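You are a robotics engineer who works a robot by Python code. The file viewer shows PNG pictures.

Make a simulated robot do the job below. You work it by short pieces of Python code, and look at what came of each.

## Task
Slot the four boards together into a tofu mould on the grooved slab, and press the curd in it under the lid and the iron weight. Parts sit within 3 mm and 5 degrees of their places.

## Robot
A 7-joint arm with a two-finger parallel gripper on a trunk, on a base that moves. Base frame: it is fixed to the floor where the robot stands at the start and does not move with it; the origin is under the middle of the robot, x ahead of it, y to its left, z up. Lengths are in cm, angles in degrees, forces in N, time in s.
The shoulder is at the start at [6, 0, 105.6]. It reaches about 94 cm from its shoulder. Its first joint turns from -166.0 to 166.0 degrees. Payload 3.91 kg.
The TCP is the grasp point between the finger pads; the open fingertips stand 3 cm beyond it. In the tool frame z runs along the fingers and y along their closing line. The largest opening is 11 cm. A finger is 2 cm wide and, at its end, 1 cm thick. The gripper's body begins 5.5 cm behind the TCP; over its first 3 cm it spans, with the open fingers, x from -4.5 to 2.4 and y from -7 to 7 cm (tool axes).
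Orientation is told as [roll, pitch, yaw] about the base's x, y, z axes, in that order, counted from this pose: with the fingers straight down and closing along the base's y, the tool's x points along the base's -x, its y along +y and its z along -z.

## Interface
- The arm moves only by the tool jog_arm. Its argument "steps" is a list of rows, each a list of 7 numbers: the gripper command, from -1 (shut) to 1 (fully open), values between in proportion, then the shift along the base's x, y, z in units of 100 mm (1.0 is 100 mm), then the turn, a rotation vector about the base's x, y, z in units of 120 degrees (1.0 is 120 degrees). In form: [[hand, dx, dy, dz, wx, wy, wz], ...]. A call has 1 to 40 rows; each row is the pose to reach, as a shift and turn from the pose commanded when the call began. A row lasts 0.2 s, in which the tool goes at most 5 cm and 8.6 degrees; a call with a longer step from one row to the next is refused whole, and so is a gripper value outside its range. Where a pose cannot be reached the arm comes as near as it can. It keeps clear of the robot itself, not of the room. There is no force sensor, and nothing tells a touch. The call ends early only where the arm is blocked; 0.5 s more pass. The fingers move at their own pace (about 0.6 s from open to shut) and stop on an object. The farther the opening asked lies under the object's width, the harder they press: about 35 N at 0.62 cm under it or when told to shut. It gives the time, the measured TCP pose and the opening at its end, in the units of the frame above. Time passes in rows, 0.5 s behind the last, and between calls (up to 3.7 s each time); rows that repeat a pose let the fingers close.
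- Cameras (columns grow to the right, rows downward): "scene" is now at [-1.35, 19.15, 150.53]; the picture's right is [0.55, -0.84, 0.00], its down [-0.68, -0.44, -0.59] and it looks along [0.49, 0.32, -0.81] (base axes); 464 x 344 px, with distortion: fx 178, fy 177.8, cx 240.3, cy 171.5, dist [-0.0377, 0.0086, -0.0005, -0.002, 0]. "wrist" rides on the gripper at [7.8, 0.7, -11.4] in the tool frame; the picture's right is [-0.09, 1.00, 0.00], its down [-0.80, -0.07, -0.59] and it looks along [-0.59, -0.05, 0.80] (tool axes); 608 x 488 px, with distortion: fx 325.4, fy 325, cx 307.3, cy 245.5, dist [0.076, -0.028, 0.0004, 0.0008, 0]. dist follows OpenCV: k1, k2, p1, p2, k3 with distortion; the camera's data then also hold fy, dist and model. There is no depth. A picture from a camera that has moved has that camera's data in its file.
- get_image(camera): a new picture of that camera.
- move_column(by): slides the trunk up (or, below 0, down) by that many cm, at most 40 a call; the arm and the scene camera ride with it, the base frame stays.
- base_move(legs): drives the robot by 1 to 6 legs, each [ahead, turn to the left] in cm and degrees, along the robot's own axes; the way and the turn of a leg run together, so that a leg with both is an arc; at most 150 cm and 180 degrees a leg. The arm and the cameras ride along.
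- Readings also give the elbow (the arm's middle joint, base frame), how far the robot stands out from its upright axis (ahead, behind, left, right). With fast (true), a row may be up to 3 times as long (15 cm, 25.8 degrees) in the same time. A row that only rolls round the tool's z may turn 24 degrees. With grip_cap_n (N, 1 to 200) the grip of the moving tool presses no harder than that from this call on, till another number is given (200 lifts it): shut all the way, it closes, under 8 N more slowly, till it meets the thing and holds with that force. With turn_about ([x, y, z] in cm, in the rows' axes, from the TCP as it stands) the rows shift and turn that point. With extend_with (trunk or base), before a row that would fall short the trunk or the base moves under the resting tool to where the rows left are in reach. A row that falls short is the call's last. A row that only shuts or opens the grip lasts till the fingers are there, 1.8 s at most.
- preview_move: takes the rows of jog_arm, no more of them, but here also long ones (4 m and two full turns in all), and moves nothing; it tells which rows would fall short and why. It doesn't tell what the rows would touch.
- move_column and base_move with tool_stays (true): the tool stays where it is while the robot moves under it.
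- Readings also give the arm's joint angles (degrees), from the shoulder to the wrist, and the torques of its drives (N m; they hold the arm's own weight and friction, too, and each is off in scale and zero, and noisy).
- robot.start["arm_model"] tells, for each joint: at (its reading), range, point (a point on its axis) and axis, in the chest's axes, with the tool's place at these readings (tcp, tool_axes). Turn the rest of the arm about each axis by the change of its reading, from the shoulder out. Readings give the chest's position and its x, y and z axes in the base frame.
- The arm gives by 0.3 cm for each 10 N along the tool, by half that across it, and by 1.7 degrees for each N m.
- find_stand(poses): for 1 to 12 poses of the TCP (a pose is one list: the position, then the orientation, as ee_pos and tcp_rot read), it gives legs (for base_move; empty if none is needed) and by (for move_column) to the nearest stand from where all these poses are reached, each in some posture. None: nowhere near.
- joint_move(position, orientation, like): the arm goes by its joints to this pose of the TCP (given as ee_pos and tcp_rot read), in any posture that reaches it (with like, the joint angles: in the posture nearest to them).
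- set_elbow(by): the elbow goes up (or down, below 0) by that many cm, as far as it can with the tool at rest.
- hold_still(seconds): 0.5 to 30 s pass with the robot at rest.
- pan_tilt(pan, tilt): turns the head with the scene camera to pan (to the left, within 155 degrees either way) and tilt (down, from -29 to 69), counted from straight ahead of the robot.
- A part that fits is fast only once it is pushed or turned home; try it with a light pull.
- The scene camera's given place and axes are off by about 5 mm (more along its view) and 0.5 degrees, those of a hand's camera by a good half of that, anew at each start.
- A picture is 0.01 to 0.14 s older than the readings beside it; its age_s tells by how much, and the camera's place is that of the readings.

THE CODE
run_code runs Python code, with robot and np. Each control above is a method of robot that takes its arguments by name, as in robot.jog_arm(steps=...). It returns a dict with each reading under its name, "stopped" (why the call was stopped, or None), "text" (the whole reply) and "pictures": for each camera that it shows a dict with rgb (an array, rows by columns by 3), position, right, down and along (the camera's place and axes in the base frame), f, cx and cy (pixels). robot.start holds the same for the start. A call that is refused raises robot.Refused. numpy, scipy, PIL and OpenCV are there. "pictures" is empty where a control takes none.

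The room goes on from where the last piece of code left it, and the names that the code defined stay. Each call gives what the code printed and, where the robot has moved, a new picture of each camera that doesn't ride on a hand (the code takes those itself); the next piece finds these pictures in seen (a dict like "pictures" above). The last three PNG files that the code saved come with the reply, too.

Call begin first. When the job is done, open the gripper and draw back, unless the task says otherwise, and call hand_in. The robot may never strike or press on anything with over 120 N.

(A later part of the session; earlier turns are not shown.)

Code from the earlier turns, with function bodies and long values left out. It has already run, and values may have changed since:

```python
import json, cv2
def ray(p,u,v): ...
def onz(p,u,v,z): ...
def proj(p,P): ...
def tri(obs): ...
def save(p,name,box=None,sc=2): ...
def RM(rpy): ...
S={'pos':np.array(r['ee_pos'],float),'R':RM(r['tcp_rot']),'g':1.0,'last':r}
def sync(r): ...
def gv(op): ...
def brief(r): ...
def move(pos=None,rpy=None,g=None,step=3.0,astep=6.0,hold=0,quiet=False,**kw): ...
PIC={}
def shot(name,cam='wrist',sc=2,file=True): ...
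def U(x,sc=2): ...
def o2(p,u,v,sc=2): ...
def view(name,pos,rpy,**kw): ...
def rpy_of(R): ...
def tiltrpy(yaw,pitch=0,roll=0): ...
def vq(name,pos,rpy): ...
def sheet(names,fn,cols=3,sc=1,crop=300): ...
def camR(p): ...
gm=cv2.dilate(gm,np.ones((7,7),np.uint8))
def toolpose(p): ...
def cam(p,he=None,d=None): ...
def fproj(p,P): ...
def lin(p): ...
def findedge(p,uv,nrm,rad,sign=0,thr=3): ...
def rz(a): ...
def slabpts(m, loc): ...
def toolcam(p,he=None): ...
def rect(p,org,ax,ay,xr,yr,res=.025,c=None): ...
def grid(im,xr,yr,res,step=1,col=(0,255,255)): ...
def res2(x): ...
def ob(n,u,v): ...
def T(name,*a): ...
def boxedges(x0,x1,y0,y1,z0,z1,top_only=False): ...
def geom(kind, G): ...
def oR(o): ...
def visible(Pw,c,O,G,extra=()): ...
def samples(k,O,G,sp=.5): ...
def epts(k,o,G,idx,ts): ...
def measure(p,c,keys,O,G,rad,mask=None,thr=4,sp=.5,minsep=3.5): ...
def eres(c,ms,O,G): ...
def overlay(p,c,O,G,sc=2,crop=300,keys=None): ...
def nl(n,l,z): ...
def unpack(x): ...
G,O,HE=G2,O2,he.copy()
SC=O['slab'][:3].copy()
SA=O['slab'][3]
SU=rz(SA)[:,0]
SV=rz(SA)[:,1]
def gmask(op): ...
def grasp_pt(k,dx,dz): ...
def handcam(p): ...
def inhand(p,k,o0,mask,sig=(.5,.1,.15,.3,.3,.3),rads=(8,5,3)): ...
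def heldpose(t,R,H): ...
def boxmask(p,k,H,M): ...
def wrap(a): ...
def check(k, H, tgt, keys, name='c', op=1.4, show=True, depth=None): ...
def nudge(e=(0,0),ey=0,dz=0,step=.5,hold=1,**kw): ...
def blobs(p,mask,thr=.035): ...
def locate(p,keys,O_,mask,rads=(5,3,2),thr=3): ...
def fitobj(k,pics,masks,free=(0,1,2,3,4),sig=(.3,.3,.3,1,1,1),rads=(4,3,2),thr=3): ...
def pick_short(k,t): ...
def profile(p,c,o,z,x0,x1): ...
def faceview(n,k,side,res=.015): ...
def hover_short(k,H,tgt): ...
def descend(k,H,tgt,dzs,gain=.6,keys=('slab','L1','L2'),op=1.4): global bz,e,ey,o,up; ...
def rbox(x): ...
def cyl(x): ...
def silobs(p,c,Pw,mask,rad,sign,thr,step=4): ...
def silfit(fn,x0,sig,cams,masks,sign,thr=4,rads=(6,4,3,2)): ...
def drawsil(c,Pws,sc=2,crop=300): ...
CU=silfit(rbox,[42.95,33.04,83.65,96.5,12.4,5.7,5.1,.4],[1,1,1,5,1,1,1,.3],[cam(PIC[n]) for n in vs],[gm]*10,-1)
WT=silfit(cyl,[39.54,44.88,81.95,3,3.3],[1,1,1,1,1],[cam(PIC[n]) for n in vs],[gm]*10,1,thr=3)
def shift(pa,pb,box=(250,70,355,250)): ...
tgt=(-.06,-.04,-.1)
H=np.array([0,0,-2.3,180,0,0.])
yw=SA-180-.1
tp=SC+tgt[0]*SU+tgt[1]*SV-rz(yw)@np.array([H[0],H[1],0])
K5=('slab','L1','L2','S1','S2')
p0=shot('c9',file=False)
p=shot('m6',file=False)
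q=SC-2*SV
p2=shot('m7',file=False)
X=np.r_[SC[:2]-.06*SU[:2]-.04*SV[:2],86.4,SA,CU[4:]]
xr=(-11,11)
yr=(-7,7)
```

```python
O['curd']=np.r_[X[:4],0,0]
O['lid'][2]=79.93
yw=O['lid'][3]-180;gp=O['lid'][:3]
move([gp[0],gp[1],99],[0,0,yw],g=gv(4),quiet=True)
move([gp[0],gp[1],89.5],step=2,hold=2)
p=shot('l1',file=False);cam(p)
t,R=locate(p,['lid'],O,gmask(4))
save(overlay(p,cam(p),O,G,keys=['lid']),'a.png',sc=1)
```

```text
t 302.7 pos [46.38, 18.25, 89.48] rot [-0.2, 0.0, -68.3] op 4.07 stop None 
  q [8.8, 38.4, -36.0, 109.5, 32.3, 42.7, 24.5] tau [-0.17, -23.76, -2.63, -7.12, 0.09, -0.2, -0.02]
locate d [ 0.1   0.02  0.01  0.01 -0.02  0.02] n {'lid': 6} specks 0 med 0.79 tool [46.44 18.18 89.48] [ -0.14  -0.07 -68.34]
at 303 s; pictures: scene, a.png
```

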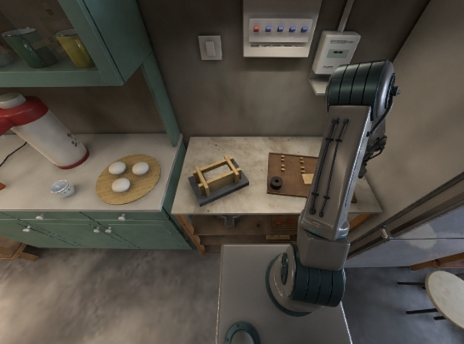

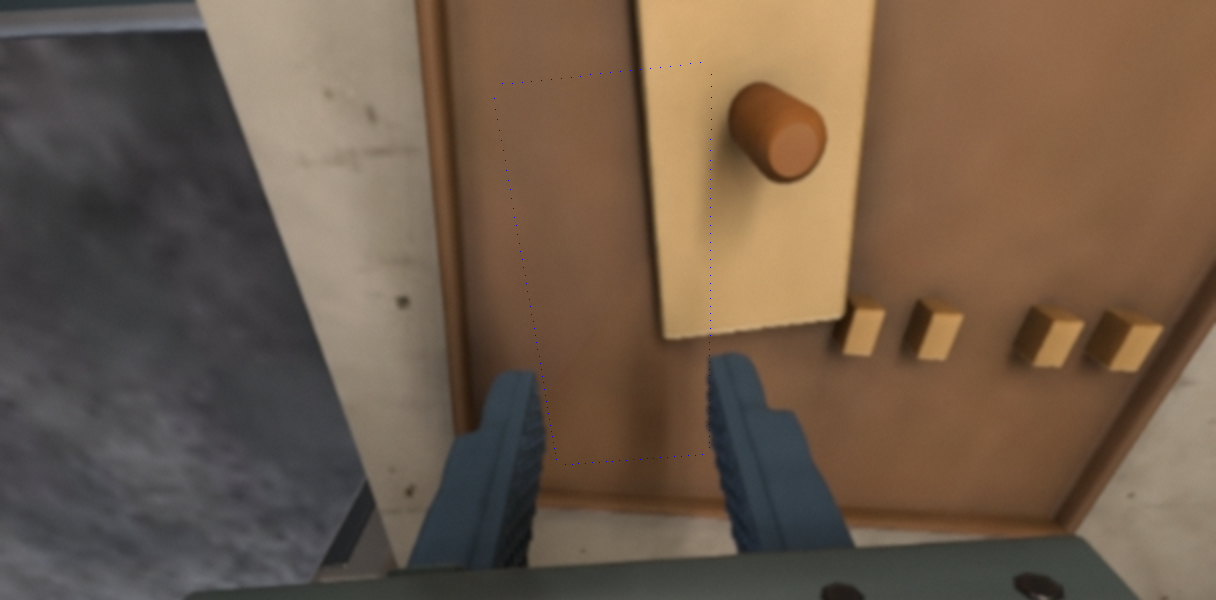

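```python
c=cam(p,HE,np.zeros(6))
cs=[onz(c,U(665),U(339),79.95),onz(c,U(843),U(318),79.95)];print(cs,np.linalg.norm(cs[0]-cs[1]),onz(c,U(795),U(150),84.65))
print(S['last']['text'])
move([gp[0],gp[1],100],step=2,hold=1,quiet=True)
vq('l2',[46,27,100],[0,0,-68.2])
vq('l3',[44,31,100],[0,0,12.8])
save(np.vstack([overlay(PIC[n],cam(PIC[n]),O,G,keys=['lid']) for n in('l2','l3')]),'a.png',sc=1)
```

```text
[array([48.14, 17.39, 79.95]), array([53.61, 19.77, 79.95])] 5.969690754859712 [48.49 24.26 84.65]
time_s: 302.7
ee_pos: [46.38, 18.25, 89.48]
tcp_rot: [-0.2, 0.0, -68.3]
opening: 4.07
joint angles: [8.8, 38.4, -36.0, 109.5, 32.3, 42.7, 24.5]
joint torques: [-0.17, -23.76, -2.63, -7.12, 0.09, -0.2, -0.02]
elbow: [26.19, 34.85, 133.83]
joints allow a turn about the tool's z of: [170.0, -270.0]
trunk travel left (down, up): [-50.1, 10.9]
robot x, y, heading: [-5.4, 30.15, 19.5]
stands out: [50.4, 25.0, 25.8, 34.5]
chest position: [-5.32, 30.11, 105.66]
chest axes: [[0.9417, 0.3365, 0.0001], [-0.3365, 0.9417, 0.0], [-0.0001, 0.0, 1.0]]
head pan, tilt: [0.0, 52.0]
l2 [45.9, 26.84, 99.88] [-0.2, -0.1, -68.3] [-8.9, 25.9, -43.9, 109.7, 22.0, 53.2, 42.3]
l3 [44.11, 31.05, 99.99] [-0.1, -0.1, 12.9] [-0.2, 18.9, -25.1, 113.9, 10.4, 49.1, -23.6]
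at 309 s; pictures: scene, a.png
```

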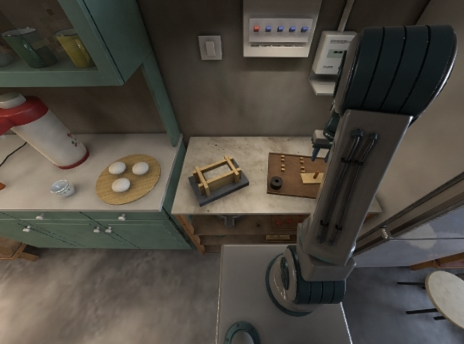

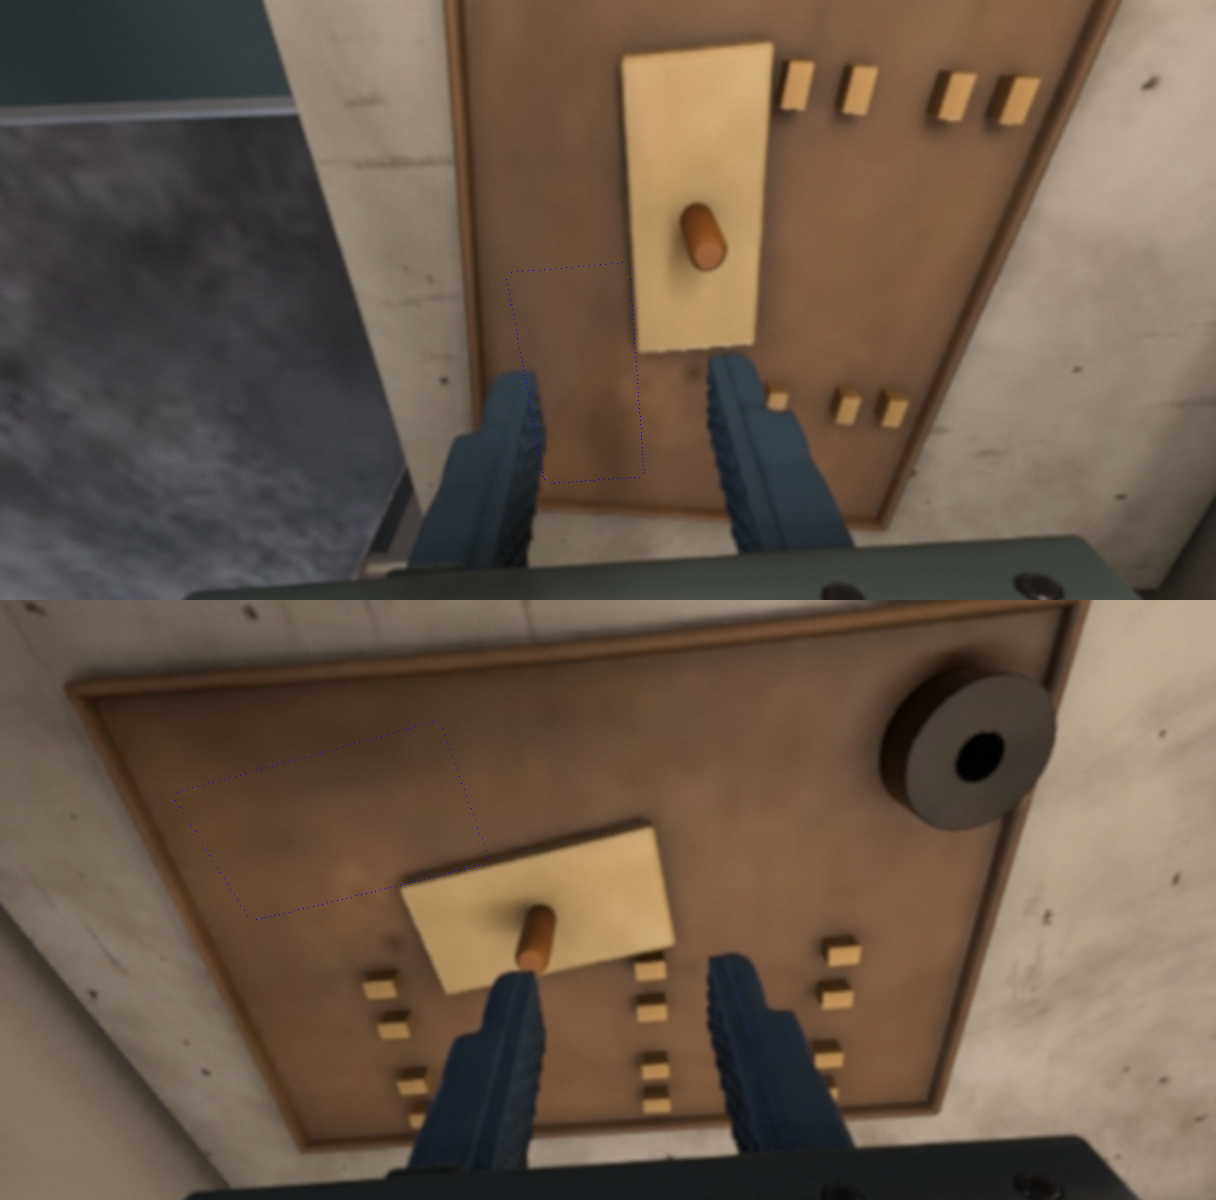

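```python
O['lid']=np.array([48.43,24.32,79.93,113.3,0,0])
O['lid']=fitobj('lid',[PIC['l2'],PIC['l3'],PIC['l1']],[gmask(4)]*3,free=(0,1,3),sig=(1,1,.1,3,1,1),rads=(6,4,2))
yw=O['lid'][3]-180;gp=O['lid'][:3]
move([gp[0],gp[1],96],[0,0,yw],g=gv(4),quiet=True)
move([gp[0],gp[1],89],step=2,hold=2)
p=shot('l1',file=False);cam(p)
t,R=locate(p,['lid'],O,gmask(4))
save(overlay(p,cam(p),O,G,keys=['lid']),'a.png',sc=1)
```

```text
lid [ 48.43  24.35  79.93 113.87   0.     0.  ] u,v,h [-43.91  23.61  -1.07] n 94 med 0.23
t 313.6 pos [48.4, 24.49, 88.97] rot [-0.1, -0.1, -65.9] op 4.07 stop None 
  q [0.6, 40.0, -36.9, 108.0, 33.9, 43.5, 29.0] tau [-0.14, -23.73, -3.49, -7.35, 0.03, -0.14, -0.06]
locate d [-0.01 -0.   -0.   -0.    0.    0.  ] n {'lid': 3} specks 0 med 0.03 tool [48.47 24.44 88.96] [ -0.12  -0.15 -65.92]
at 314 s; pictures: scene, a.png
```

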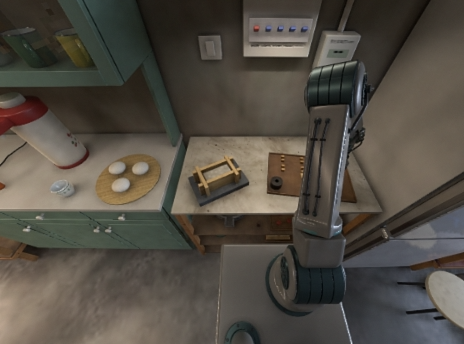

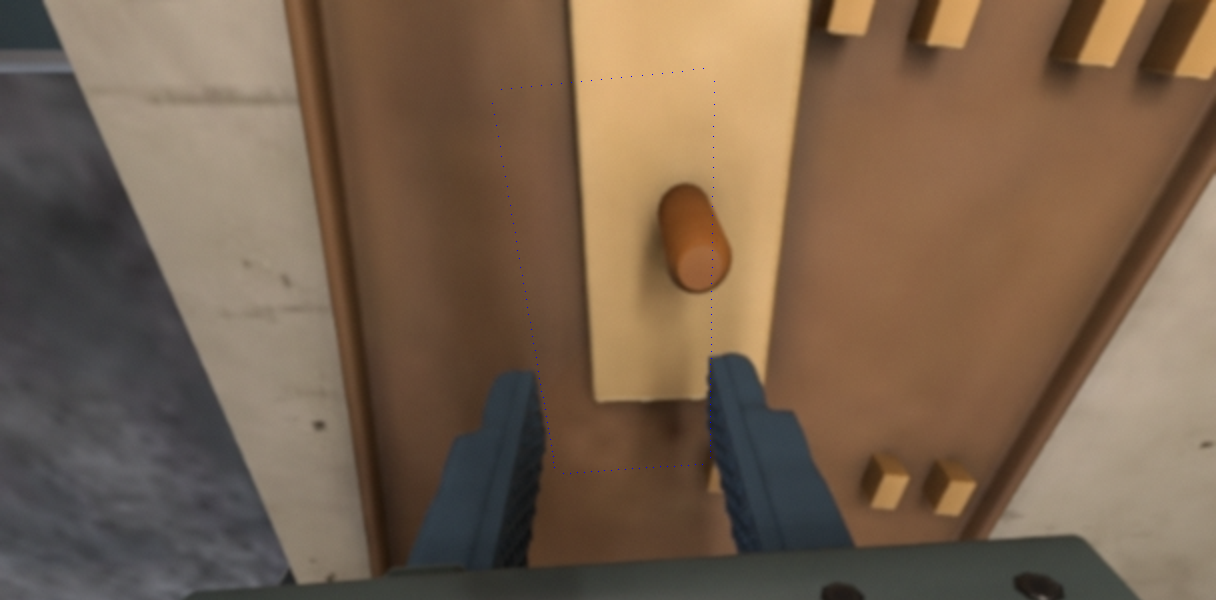

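```python
def lidfrom(n,a,b,peg,dv=0):
    c=cam(PIC[n],HE,np.zeros(6));A=onz(c,U(a[0]),U(a[1]-dv),79.95);B=onz(c,U(b[0]),U(b[1]-dv),79.95)
    print(n,A,B,'len %.2f'%np.linalg.norm(A-B),'ang %.1f'%np.degrees(np.arctan2(*(B-A)[1::-1])),'peg',onz(c,U(peg[0]),U(peg[1]-dv),84.65))
lidfrom('l2',(640,352),(754,344),(708,252))
lidfrom('l3',(402,887),(651,827),(533,961),600)
lidfrom('l1',(595,402),(764,397),(701,267))
robot.hold_still(seconds=3)
p=shot('l4',file=False)
print(shift(PIC['l1'],p,(250,0,420,220)))
save(p,'a.png',box=(0,0,608,300))
```

```text
l2 [48.76 20.93 79.95] [54.27 23.03 79.95] len 5.89 ang 20.9 peg [49.24 27.8  84.65]
l3 [48.62 20.94 79.95] [44.16 32.48 79.95] len 12.37 ang 111.1 peg [49.31 27.8  84.65]
l1 [48.72 20.89 79.95] [54.36 23.04 79.95] len 6.04 ang 20.9 peg [49.31 27.73 84.65]
0.0067971568
at 317 s; pictures: scene, a.png
```

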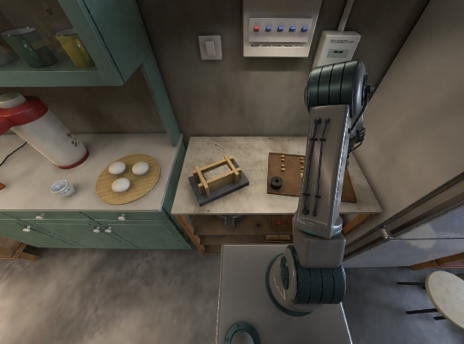

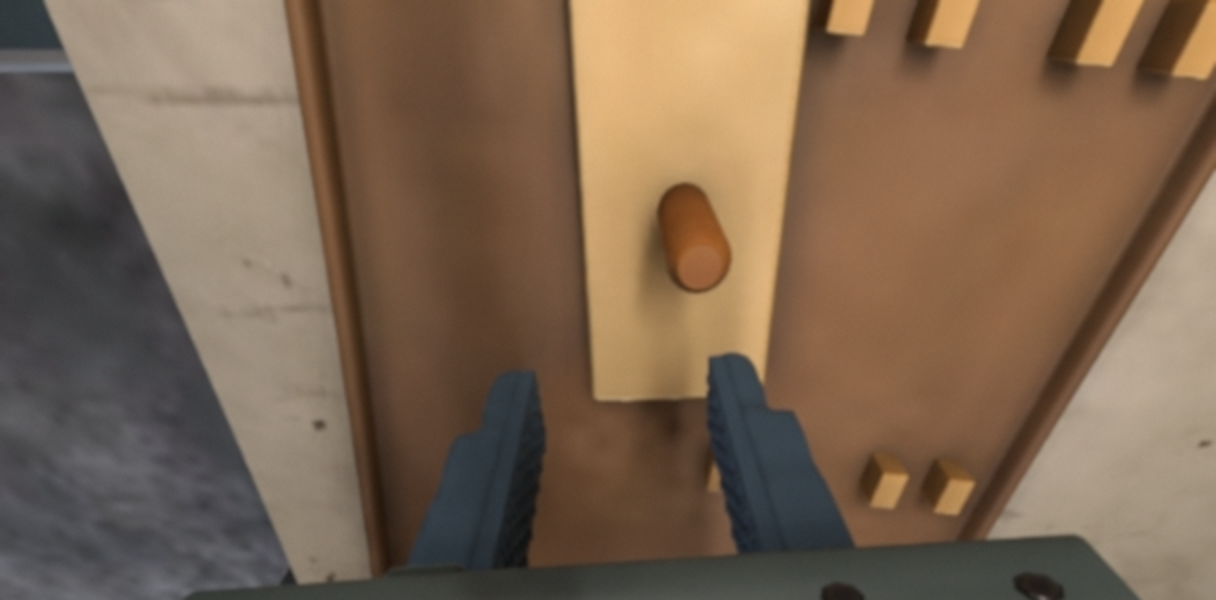

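```python
O['lid']=np.array([49.28,27.8,79.93,111,0,0])
O['lid']=fitobj('lid',[PIC['l2'],PIC['l3'],PIC['l4']],[gmask(4)]*3,free=(0,1,3),sig=(1,1,.1,3,1,1),rads=(6,4,2))
yw=O['lid'][3]-180;gp=O['lid'][:3]
move([gp[0],gp[1],90.5],[0,0,yw],quiet=True)
move([gp[0],gp[1],88.7],step=1,hold=2)
p=shot('l1',file=False);cam(p)
t,R=locate(p,['lid'],O,gmask(4))
save(overlay(p,cam(p),O,G,keys=['lid']),'a.png',sc=1)
```

```text
lid [ 49.2   27.8   79.93 111.15   0.     0.  ] u,v,h [-42.17  20.53  -1.07] n 289 med 0.45
t 318.5 pos [49.23, 27.76, 88.83] rot [-0.2, 0.0, -68.7] op 4.07 stop None 
  q [-3.5, 40.5, -37.2, 107.6, 34.5, 43.7, 35.4] tau [0.13, -23.43, -3.09, -7.45, 0.08, -0.15, -0.1]
locate d [-0.04  0.03  0.06  0.03  0.03  0.05] n {'lid': 51} specks 0 med 0.19 tool [49.12 27.79 88.81] [ -0.14  -0.03 -68.67]
at 319 s; pictures: scene, a.png
```

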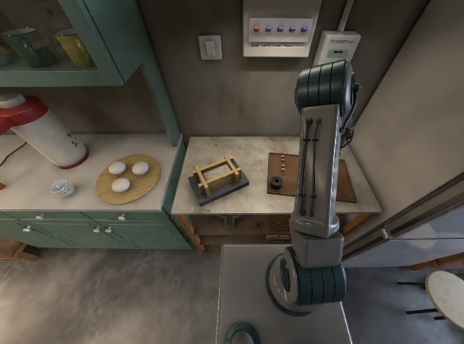

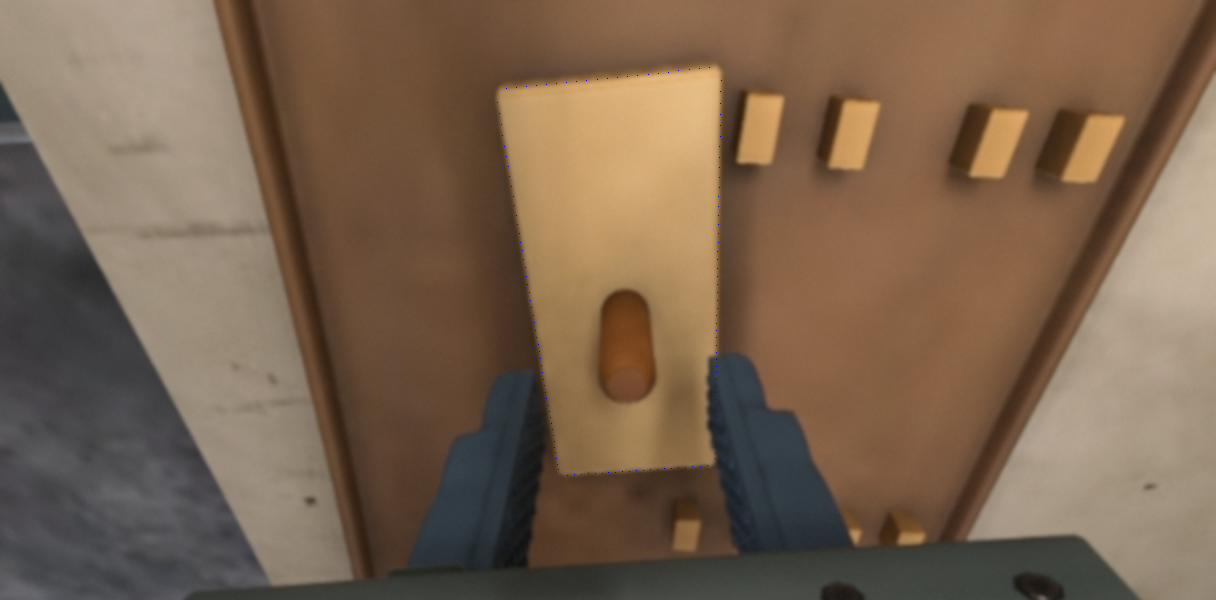

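```python
move([gp[0]+.08,gp[1],84.0],step=1.2,hold=1)
p=shot('l5',file=False);cam(p)
ms=measure(p,cam(p),['lid'],O,G,5,gmask(4));n=len(ms.get('lid',[]));print('edge points',n)
if n>25:
    move(g=-1,hold=4,grip_cap_n=25)
    nudge(dz=2.5,step=.6,quiet=True,hold=0)
    move([gp[0],gp[1],96],step=2,hold=1)
    p=shot('l6',file=False)
    H=inhand(p,'lid',np.array([0,0,-4.1,180,0,0]),gmask(1.6),sig=(.5,.2,.1,2,.1,.3))
    save(overlay(p,handcam(p),{'lid':H},G),'a.png',sc=1)
else: save(p,'a.png')
```

```text
t 319.7 pos [49.35, 27.88, 83.98] rot [-0.3, 0.0, -68.7] op 4.07 stop None 
  q [-0.4, 45.4, -33.0, 107.5, 38.2, 38.8, 32.7] tau [-0.04, -24.71, -2.95, -7.27, 0.05, -0.19, -0.08]
edge points 33
t 321.6 pos [49.41, 27.86, 83.99] rot [-0.2, 0.0, -68.7] op 1.52 stop None 
  q [-0.4, 45.4, -33.1, 107.5, 38.1, 38.8, 32.8] tau [-0.62, -24.65, -2.69, -6.68, 0.01, -0.06, -0.05]
t 324.4 pos [49.31, 27.87, 96.11] rot [-0.2, -0.1, -68.7] op 1.52 stop None 
  q [-7.4, 34.4, -42.7, 104.9, 28.9, 52.2, 39.7] tau [0.36, -21.1, -3.49, -9.38, -0.12, 0.01, -0.01]
inhand [ -0.06  -0.01  -4.14 179.71   0.     0.04] 93 0.11754748378622877
at 324 s; pictures: scene, a.png
```

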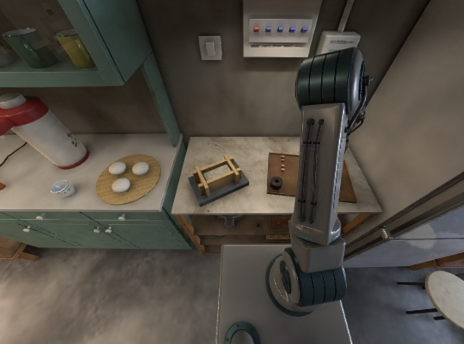

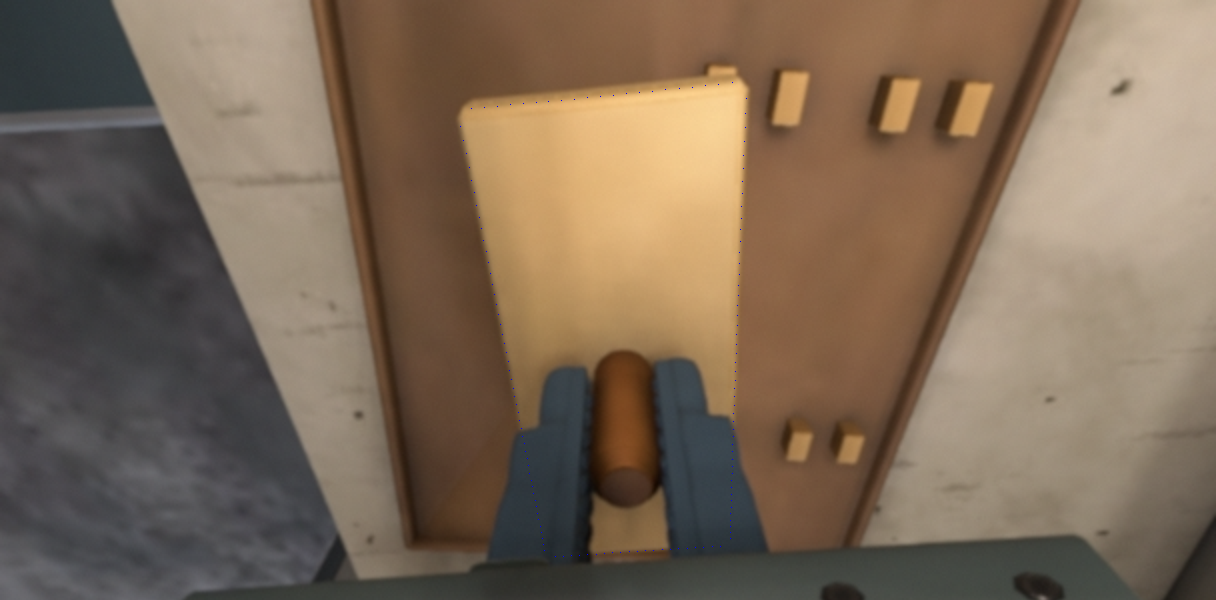

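```python
H=np.array([-.08,-.01,-4.1,179.71,0,0.])
tgt=(-.06,-.03,-.1);yw=SA-.1-H[3]
tp=SC+tgt[0]*SU+tgt[1]*SV-rz(yw)@np.array([H[0],H[1],0])
move([tp[0],tp[1],96.5],[0,0,yw],step=2,astep=3,hold=1,quiet=True)
move([tp[0],tp[1],95],step=1,hold=2)
e,ey,bz,up,o=check('lid',H,tgt,K5,op=1.6)
H2=inhand(PIC['c'],'lid',H,gmask(1.6),sig=(.5,.2,.1,2,.1,.3),rads=(3,2))
```

```text
t 330.5 pos [31.72, 71.2, 94.87] rot [-0.1, 0.1, -41.8] op 1.52 stop None 
  q [-56.4, 33.7, -33.2, 103.5, 23.5, 49.8, 73.7] tau [-0.18, -24.07, -2.47, -9.34, -0.08, 0.06, 0.0]
locate d [ 0.07 -0.01  0.02  0.02  0.05 -0.02] n {'slab': 57, 'L1': 18, 'L2': 17, 'S1': 24, 'S2': 6} specks 12 med 0.17 tool [31.79 71.11 94.99] [ -0.14   0.11 -41.93]
  err u,v [-0.09  0.07] bottom over slab 8.49 yaw -0.09 lean to u,v [-0.11 -0.14]
inhand [  0.05   0.02  -4.24 179.56  -0.    -0.08] 90 0.5276643001093212
at 331 s; pictures: scene, c.png
```

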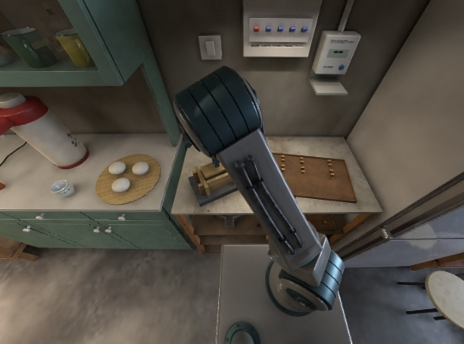

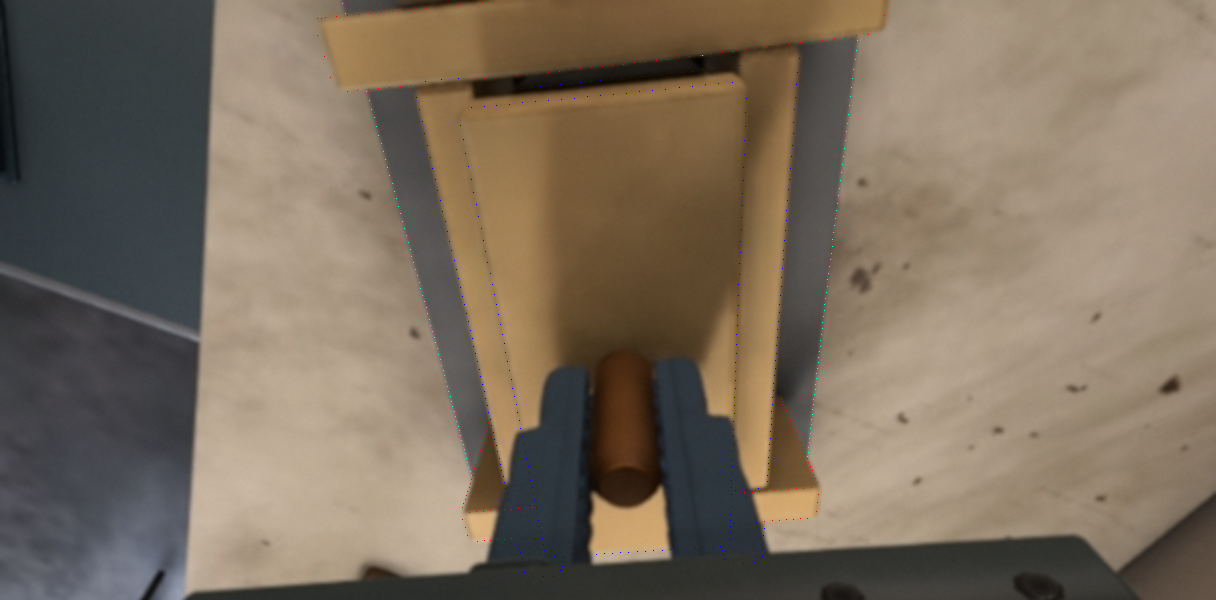

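```python
descend('lid',H,tgt,[-.7,-.5,-.6,-.6,-.5],keys=K5,op=1.6,gain=.5); brief(S['last'])
```

```text
locate d [ 0.09 -0.04  0.11  0.01  0.13  0.04] n {'slab': 56, 'L1': 17, 'L2': 17, 'S1': 27, 'S2': 4} specks 12 med 0.18 tool [31.76 71.15 94.36] [ -0.11   0.18 -41.98]
  err u,v [-0.04  0.05] bottom over slab 7.86 yaw -0.14 lean to u,v [-0.18 -0.11]
  tau [0.03, -23.64, -2.48, -8.97, 0.05, -0.09, -0.08]
locate d [ 0.1  -0.08 -0.   -0.02  0.17  0.02] n {'slab': 55, 'L1': 17, 'L2': 17, 'S1': 26, 'S2': 3} specks 12 med 0.15 tool [31.88 71.23 93.89] [ -0.06   0.18 -42.  ]
  err u,v [-0.08 -0.1 ] bottom over slab 7.39 yaw -0.16 lean to u,v [-0.18 -0.06]
  tau [-0.83, -23.28, -2.16, -8.81, 0.01, -0.11, -0.03]
locate d [ 0.02 -0.06  0.1   0.03  0.12  0.04] n {'slab': 55, 'L1': 17, 'L2': 16, 'S1': 10, 'S2': 2} specks 11 med 0.17 tool [31.73 71.24 93.34] [ -0.12   0.14 -41.98]
  err u,v [0.04 0.01] bottom over slab 6.84 yaw -0.14 lean to u,v [-0.14 -0.12]
  tau [-0.2, -23.96, -2.3, -9.52, 0.08, -0.09, -0.08]
locate d [0.11 0.02 0.07 0.01 0.17 0.04] n {'slab': 55, 'L1': 17, 'L2': 17, 'S1': 16, 'S2': 2} specks 11 med 0.21 tool [31.79 71.17 92.77] [ -0.11   0.14 -41.99]
  err u,v [-0.04  0.02] bottom over slab 6.27 yaw -0.15 lean to u,v [-0.14 -0.12]
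  tau [-0.23, -23.99, -2.4, -8.99, 0.04, -0.1, -0.08]
locate d [ 0.04 -0.11  0.08 -0.01  0.14  0.04] n {'slab': 55, 'L1': 17, 'L2': 17, 'S1': 15, 'S2': 1} specks 10 med 0.2 tool [31.75 71.22 92.26] [ -0.06   0.16 -41.97]
  err u,v [0.02 0.  ] bottom over slab 5.76 yaw -0.13 lean to u,v [-0.16 -0.06]
  tau [0.03, -23.98, -2.32, -8.24, 0.1, -0.19, -0.03]
t 334.3 pos [31.76, 71.3, 92.22] rot [0.1, 0.1, -42.0] op 1.52 stop None 
  q [-55.2, 36.2, -31.5, 104.4, 25.2, 46.5, 72.5] tau [0.03, -23.98, -2.32, -8.24, 0.1, -0.19, -0.03]
at 334 s; pictures: scene, c.png
```

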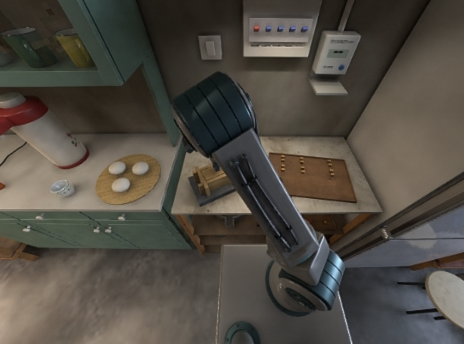

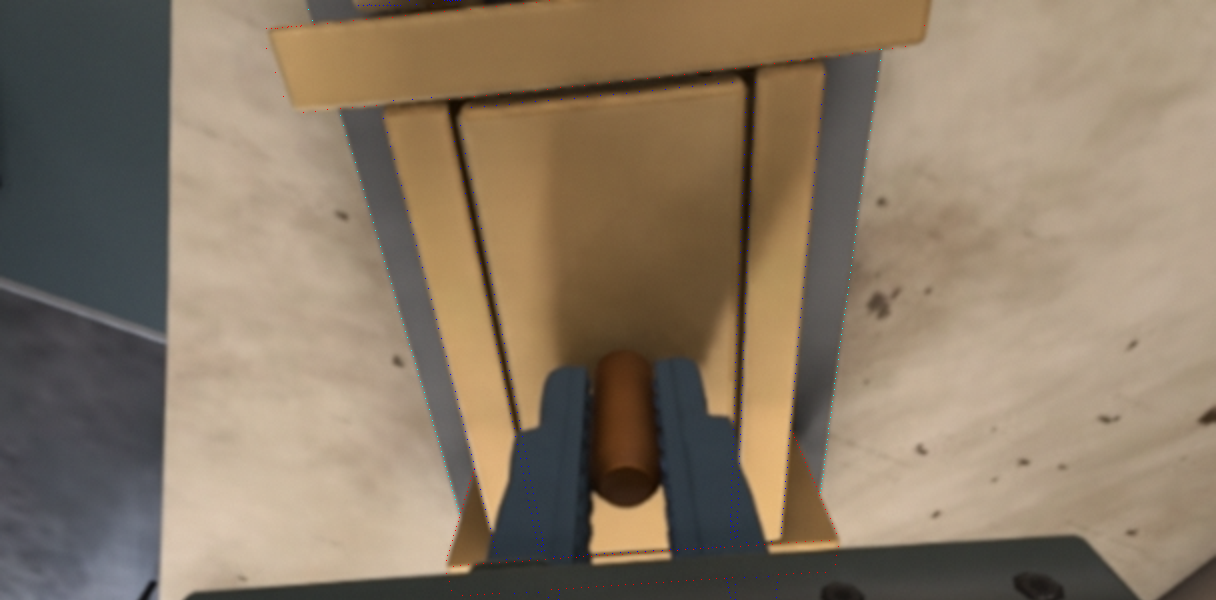

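```python
descend('lid',H,tgt,[-.3,-.2],keys=K5,op=1.6,gain=0); brief(S['last']);print(S['pos'])
```

```text
locate d [0.03 0.07 0.09 0.06 0.18 0.  ] n {'slab': 54, 'L1': 17, 'L2': 16, 'S1': 7, 'S2': 1} specks 10 med 0.23 tool [31.73 71.27 91.92] [ -0.09   0.17 -41.97]
  err u,v [ 0.06 -0.02] bottom over slab 5.42 yaw -0.13 lean to u,v [-0.17 -0.09]
  tau [-0.24, -24.11, -2.14, -8.37, 0.05, -0.09, -0.12]
locate d [ 0.04  0.05  0.09  0.01  0.17 -0.02] n {'slab': 54, 'L1': 17, 'L2': 16, 'S1': 8, 'S2': 1} specks 10 med 0.22 tool [31.73 71.24 91.91] [ -0.05   0.12 -42.  ]
  err u,v [ 0.04 -0.  ] bottom over slab 5.41 yaw -0.16 lean to u,v [-0.12 -0.05]
  tau [-0.09, -19.84, -1.27, -7.24, 0.14, -0.21, -0.07]
t 335.3 pos [31.74, 71.26, 91.81] rot [0.1, 0.0, -42.0] op 1.52 stop None 
  q [-55.1, 36.6, -31.3, 104.4, 25.4, 46.1, 72.5] tau [-0.09, -19.84, -1.27, -7.24, 0.14, -0.21, -0.07]
[31.68 71.31 91.6 ]
at 335 s; pictures: scene, c.png
```

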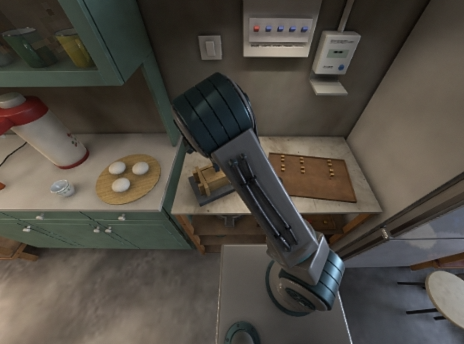

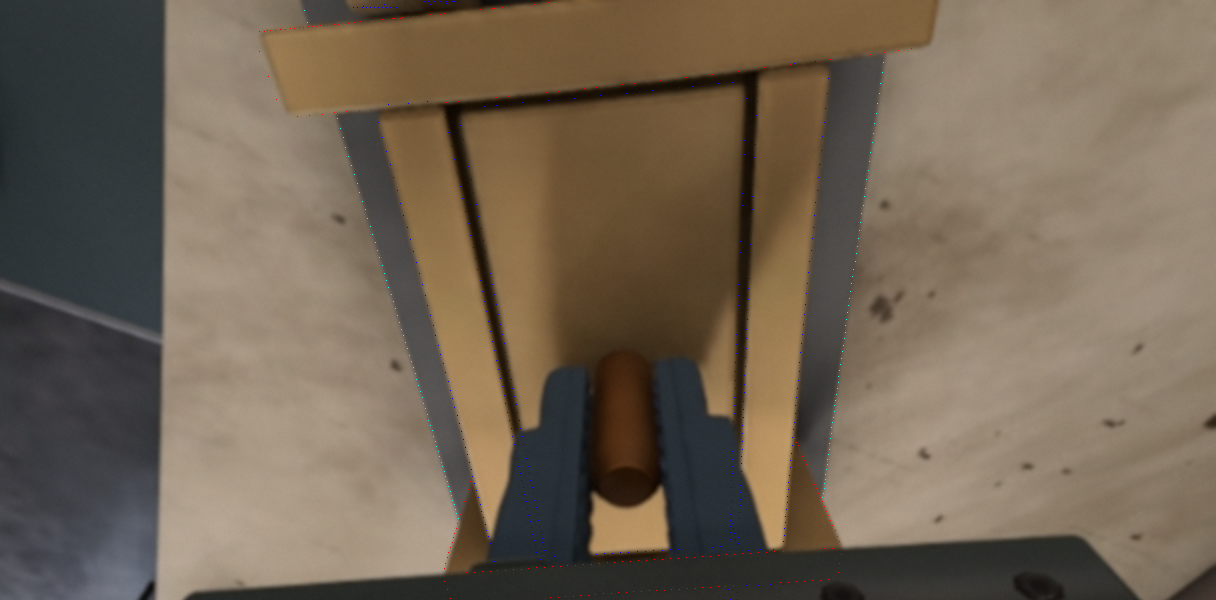

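```python
nudge(dz=.2,quiet=True)
move(g=gv(4.5),hold=2,quiet=True)
O['lid']=np.r_[o[:3],o[3],0,0]
nudge(dz=5,step=1.2,quiet=True)
q=SC+1*SU
move([q[0],q[1],100],[0,0,SA-180],g=1,hold=2,quiet=True)
p=shot('m8',file=False);cam(p);locate(p,K5,O,gm)
q=SC-0*SV
move([q[0],q[1],100],[0,0,SA-90],g=1,hold=2,quiet=True)
p2=shot('m9',file=False);cam(p2);locate(p2,K5,O,gm)
PG2=silfit(cyl,[o[0],o[1],92.47,.78,4.6],[1,1,.5,.1,.2],[cam(p),cam(p2)],[gm]*2,1,thr=3)
l=PG2[:3]-SC;print('peg u,v',l@SU,l@SV)
ims_=[drawsil(cam(a),[cyl(PG2)]) for a in(p,p2)]
move([WT[0],WT[1],100],[0,0,-77.2],g=gv(8),quiet=True)
move([WT[0],WT[1],89],step=2,hold=2)
p3=shot('w3',file=False)
save(np.vstack(ims_+[drawsil(cam(p3),[cyl(WT)])]),'a.png',sc=1)
```

```text
locate d [ 0.05  0.03  0.03 -0.04  0.03 -0.04] n {'slab': 67, 'L1': 27, 'L2': 39, 'S1': 31, 'S2': 47} specks 12 med 0.17 tool [ 30.89  71.88 100.1 ] [ -0.05  -0.05 -42.03]
locate d [ 0.04 -0.04  0.09  0.04  0.02  0.08] n {'slab': 78, 'L1': 46, 'L2': 53, 'S1': 45, 'S2': 45} specks 12 med 0.27 tool [ 31.61  71.32 100.11] [-0.06 -0.19 48.16]
[31.66 71.31 92.45  0.77  4.62] [30, 30] med 0.09
peg u,v -0.01659708025610225 -0.056339853267549235
t 349.1 pos [39.28, 44.82, 89.08] rot [0.0, 0.1, -77.0] op 8.03 stop None 
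  q [-29.2, 31.7, -37.1, 123.4, 33.5, 35.3, 64.7] tau [-0.18, -20.24, -2.21, -6.47, -0.04, -0.12, -0.03]
at 349 s; pictures: scene, a.png
```

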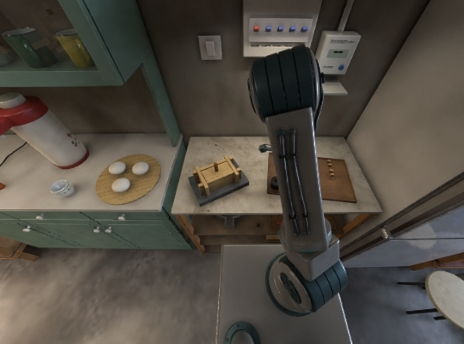

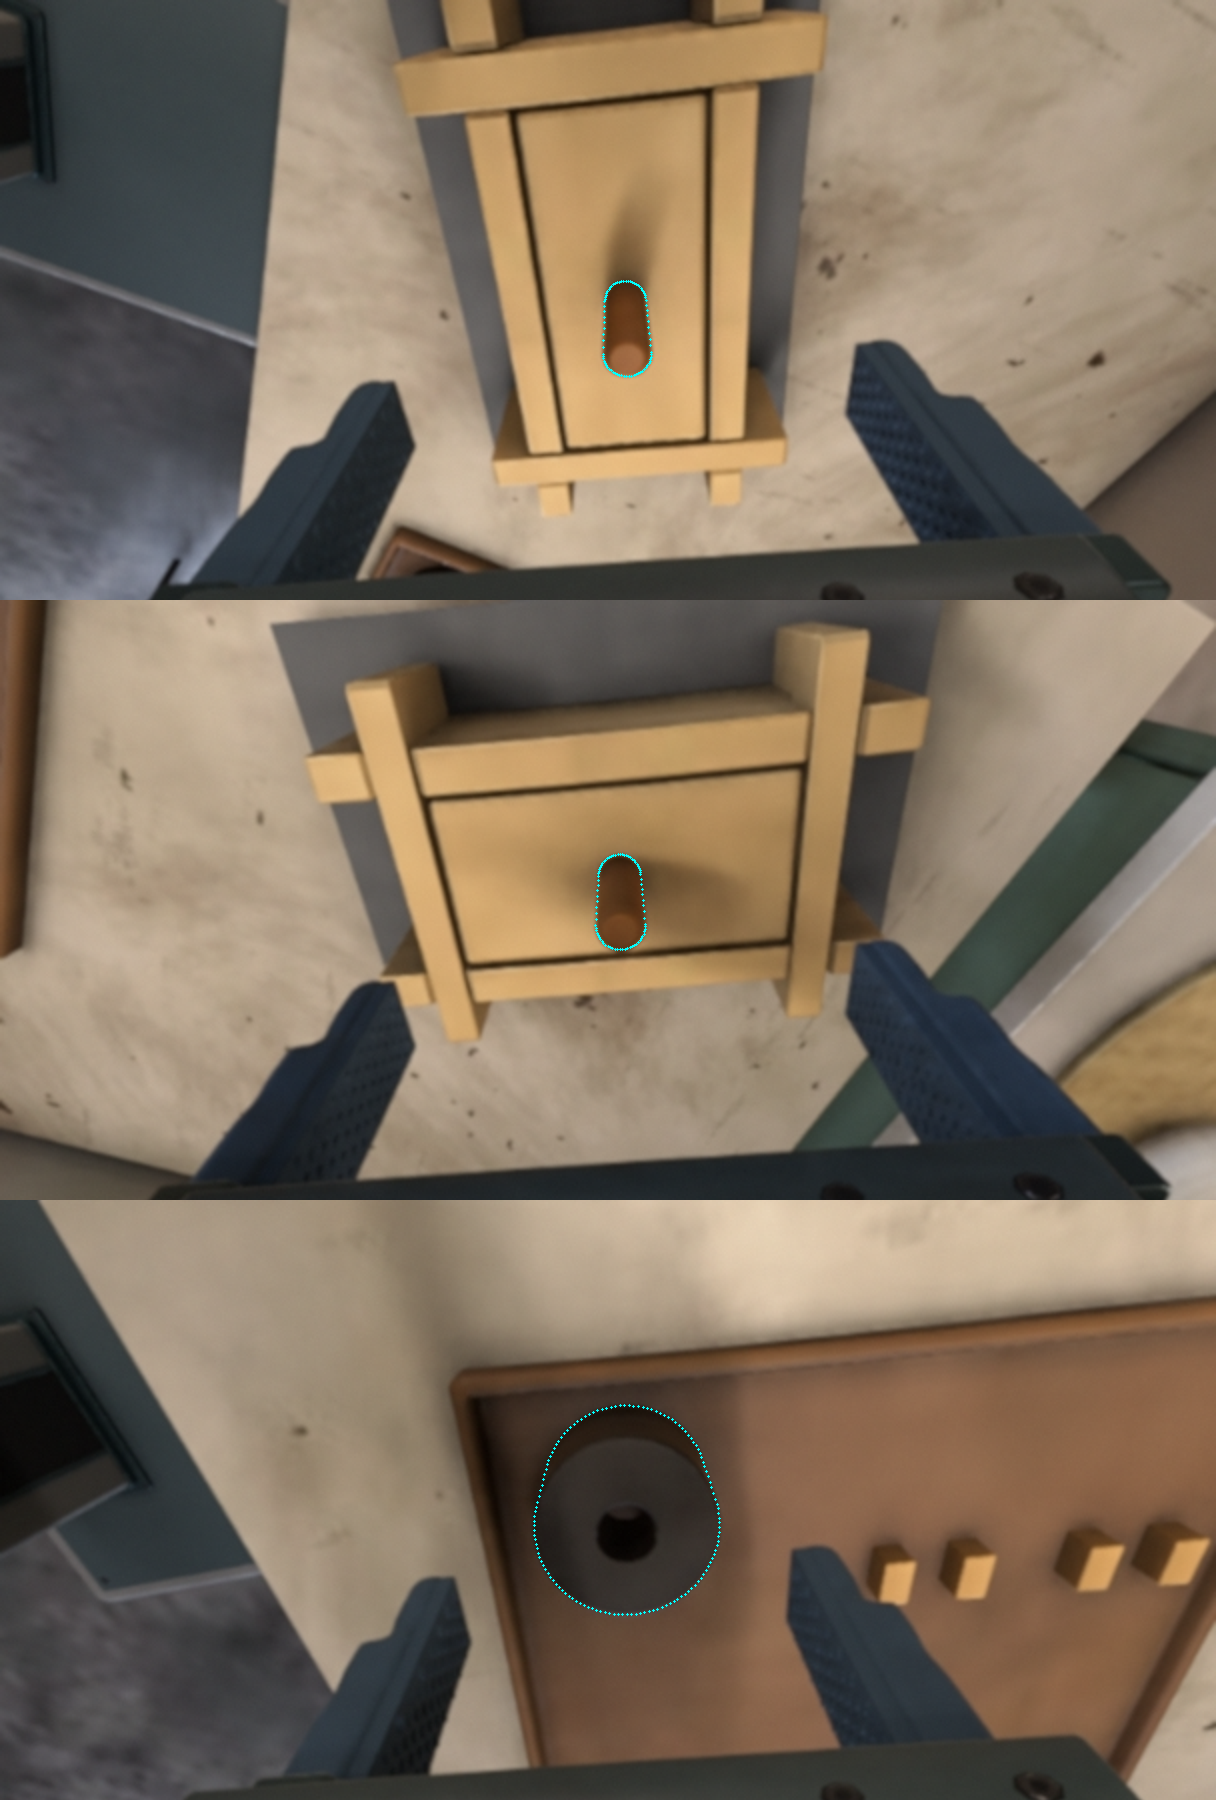

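```python
move([WT[0]+.08,WT[1]+.03,86],g=gv(7.6),step=1.2,hold=2)
p=shot('w4',file=False);c=cam(p)
X=silfit(cyl,WT,[1,1,.01,.01,.01],[c],[gmask(7.6)],1,thr=2);print(X[:2]-c['_tp'][0][:2])
if np.linalg.norm(X[:2]-WT[:2])<.4:
    move([S['pos'][0],S['pos'][1],82.8],step=1,hold=1)
    move(g=-1,hold=4,grip_cap_n=30)
    p1=shot('w5',file=False)
    nudge(dz=2,step=.5,quiet=True,hold=0)
    move([S['pos'][0],S['pos'][1],98.5],step=1.5,hold=1)
    p2=shot('w6',file=False)
    sheet(['w5','w6'],'a.png',cols=1,sc=2)
else: save(p,'a.png')
```

```text
t 350.2 pos [39.56, 44.88, 86.07] rot [-0.1, 0.1, -77.0] op 7.63 stop None 
  q [-26.1, 35.1, -33.3, 123.5, 37.2, 31.7, 61.7] tau [-0.47, -21.51, -2.12, -5.3, 0.0, -0.12, -0.14]
[39.43 44.89 82.18  2.77  3.45] [84] med 0.22
[0.01 0.04]
t 351.4 pos [39.61, 44.9, 82.85] rot [-0.1, 0.1, -77.0] op 7.63 stop None 
  q [-22.5, 38.8, -28.9, 123.3, 41.0, 27.8, 58.3] tau [-0.1, -21.98, -1.83, -5.57, 0.03, -0.13, -0.08]
t 353.1 pos [39.56, 44.9, 82.85] rot [0.1, 0.1, -77.0] op 5.52 stop None 
  q [-22.5, 38.7, -28.8, 123.5, 41.1, 27.5, 58.2] tau [-0.41, -21.97, -1.94, -4.87, 0.02, -0.1, -0.06]
t 356.7 pos [39.51, 44.97, 98.65] rot [0.2, 0.2, -77.0] op 5.52 stop None 
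  q [-39.1, 21.8, -48.1, 119.6, 22.3, 47.5, 74.4] tau [0.21, -17.86, -2.45, -11.15, 0.07, -0.14, -0.06]
at 357 s; pictures: scene, a.png
```

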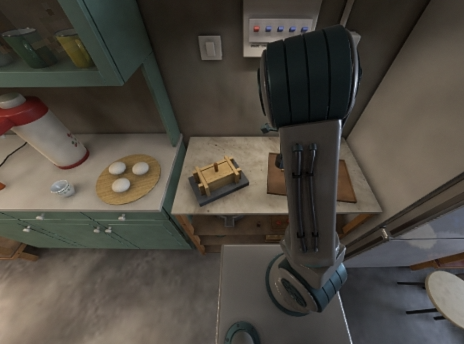

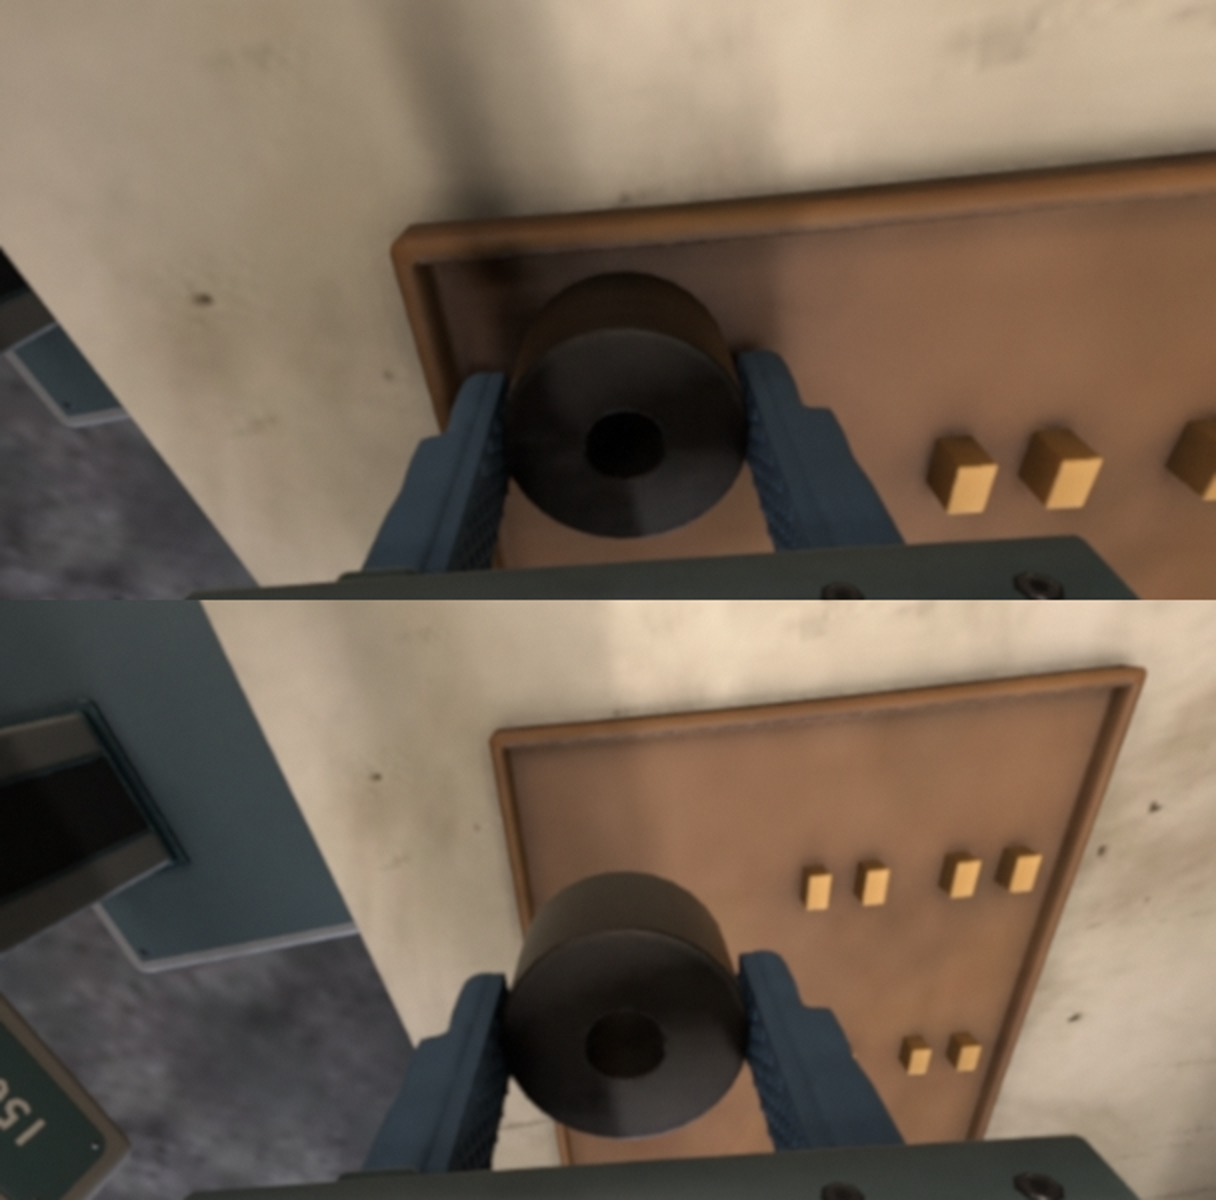

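```python
M=gmask(5.55)
c=handcam(PIC['w6'])
WH=silfit(cyl,[0,0,-.68,2.78,3.47],[1,1,.3,.02,.05],[c],[M],1,thr=3)
def circ(x): return cyl([x[0],x[1],x[2],x[3],1e-3])
ho=silfit(circ,[0,0,-.68,.9],[1,1,.001,.3],[handcam(PIC['w5'])],[M],1,thr=1,rads=(4,3,2))
ims_=[drawsil(c,[cyl(WH),circ(ho)])]
l=PG2[:3]-SC;yw=SA-180
tp=PG2[:3]-rz(yw)@np.array([WH[0],WH[1],0])
move([tp[0],tp[1],100],[0,0,yw],step=2,astep=3,hold=1,quiet=True)
move([tp[0]+0,tp[1],99.0],step=.5,hold=2)
p=shot('w7',file=False)
ims_.append(drawsil(handcam(p),[cyl(WH),circ(ho)]))
save(np.vstack(ims_),'a.png',sc=1)
```

```text
[-0.01  0.   -0.76  2.78  3.45] [69] med 0.14
[-0.   -0.01 -0.68  0.9 ] [28] med 0.26
t 360.9 pos [31.66, 71.42, 98.92] rot [0.1, 0.1, -42.1] op 5.52 stop None 
  q [-56.8, 30.1, -33.6, 101.4, 20.1, 54.5, 76.7] tau [-0.67, -25.91, -2.62, -12.04, -0.05, -0.07, 0.05]
at 361 s; pictures: scene, a.png
```

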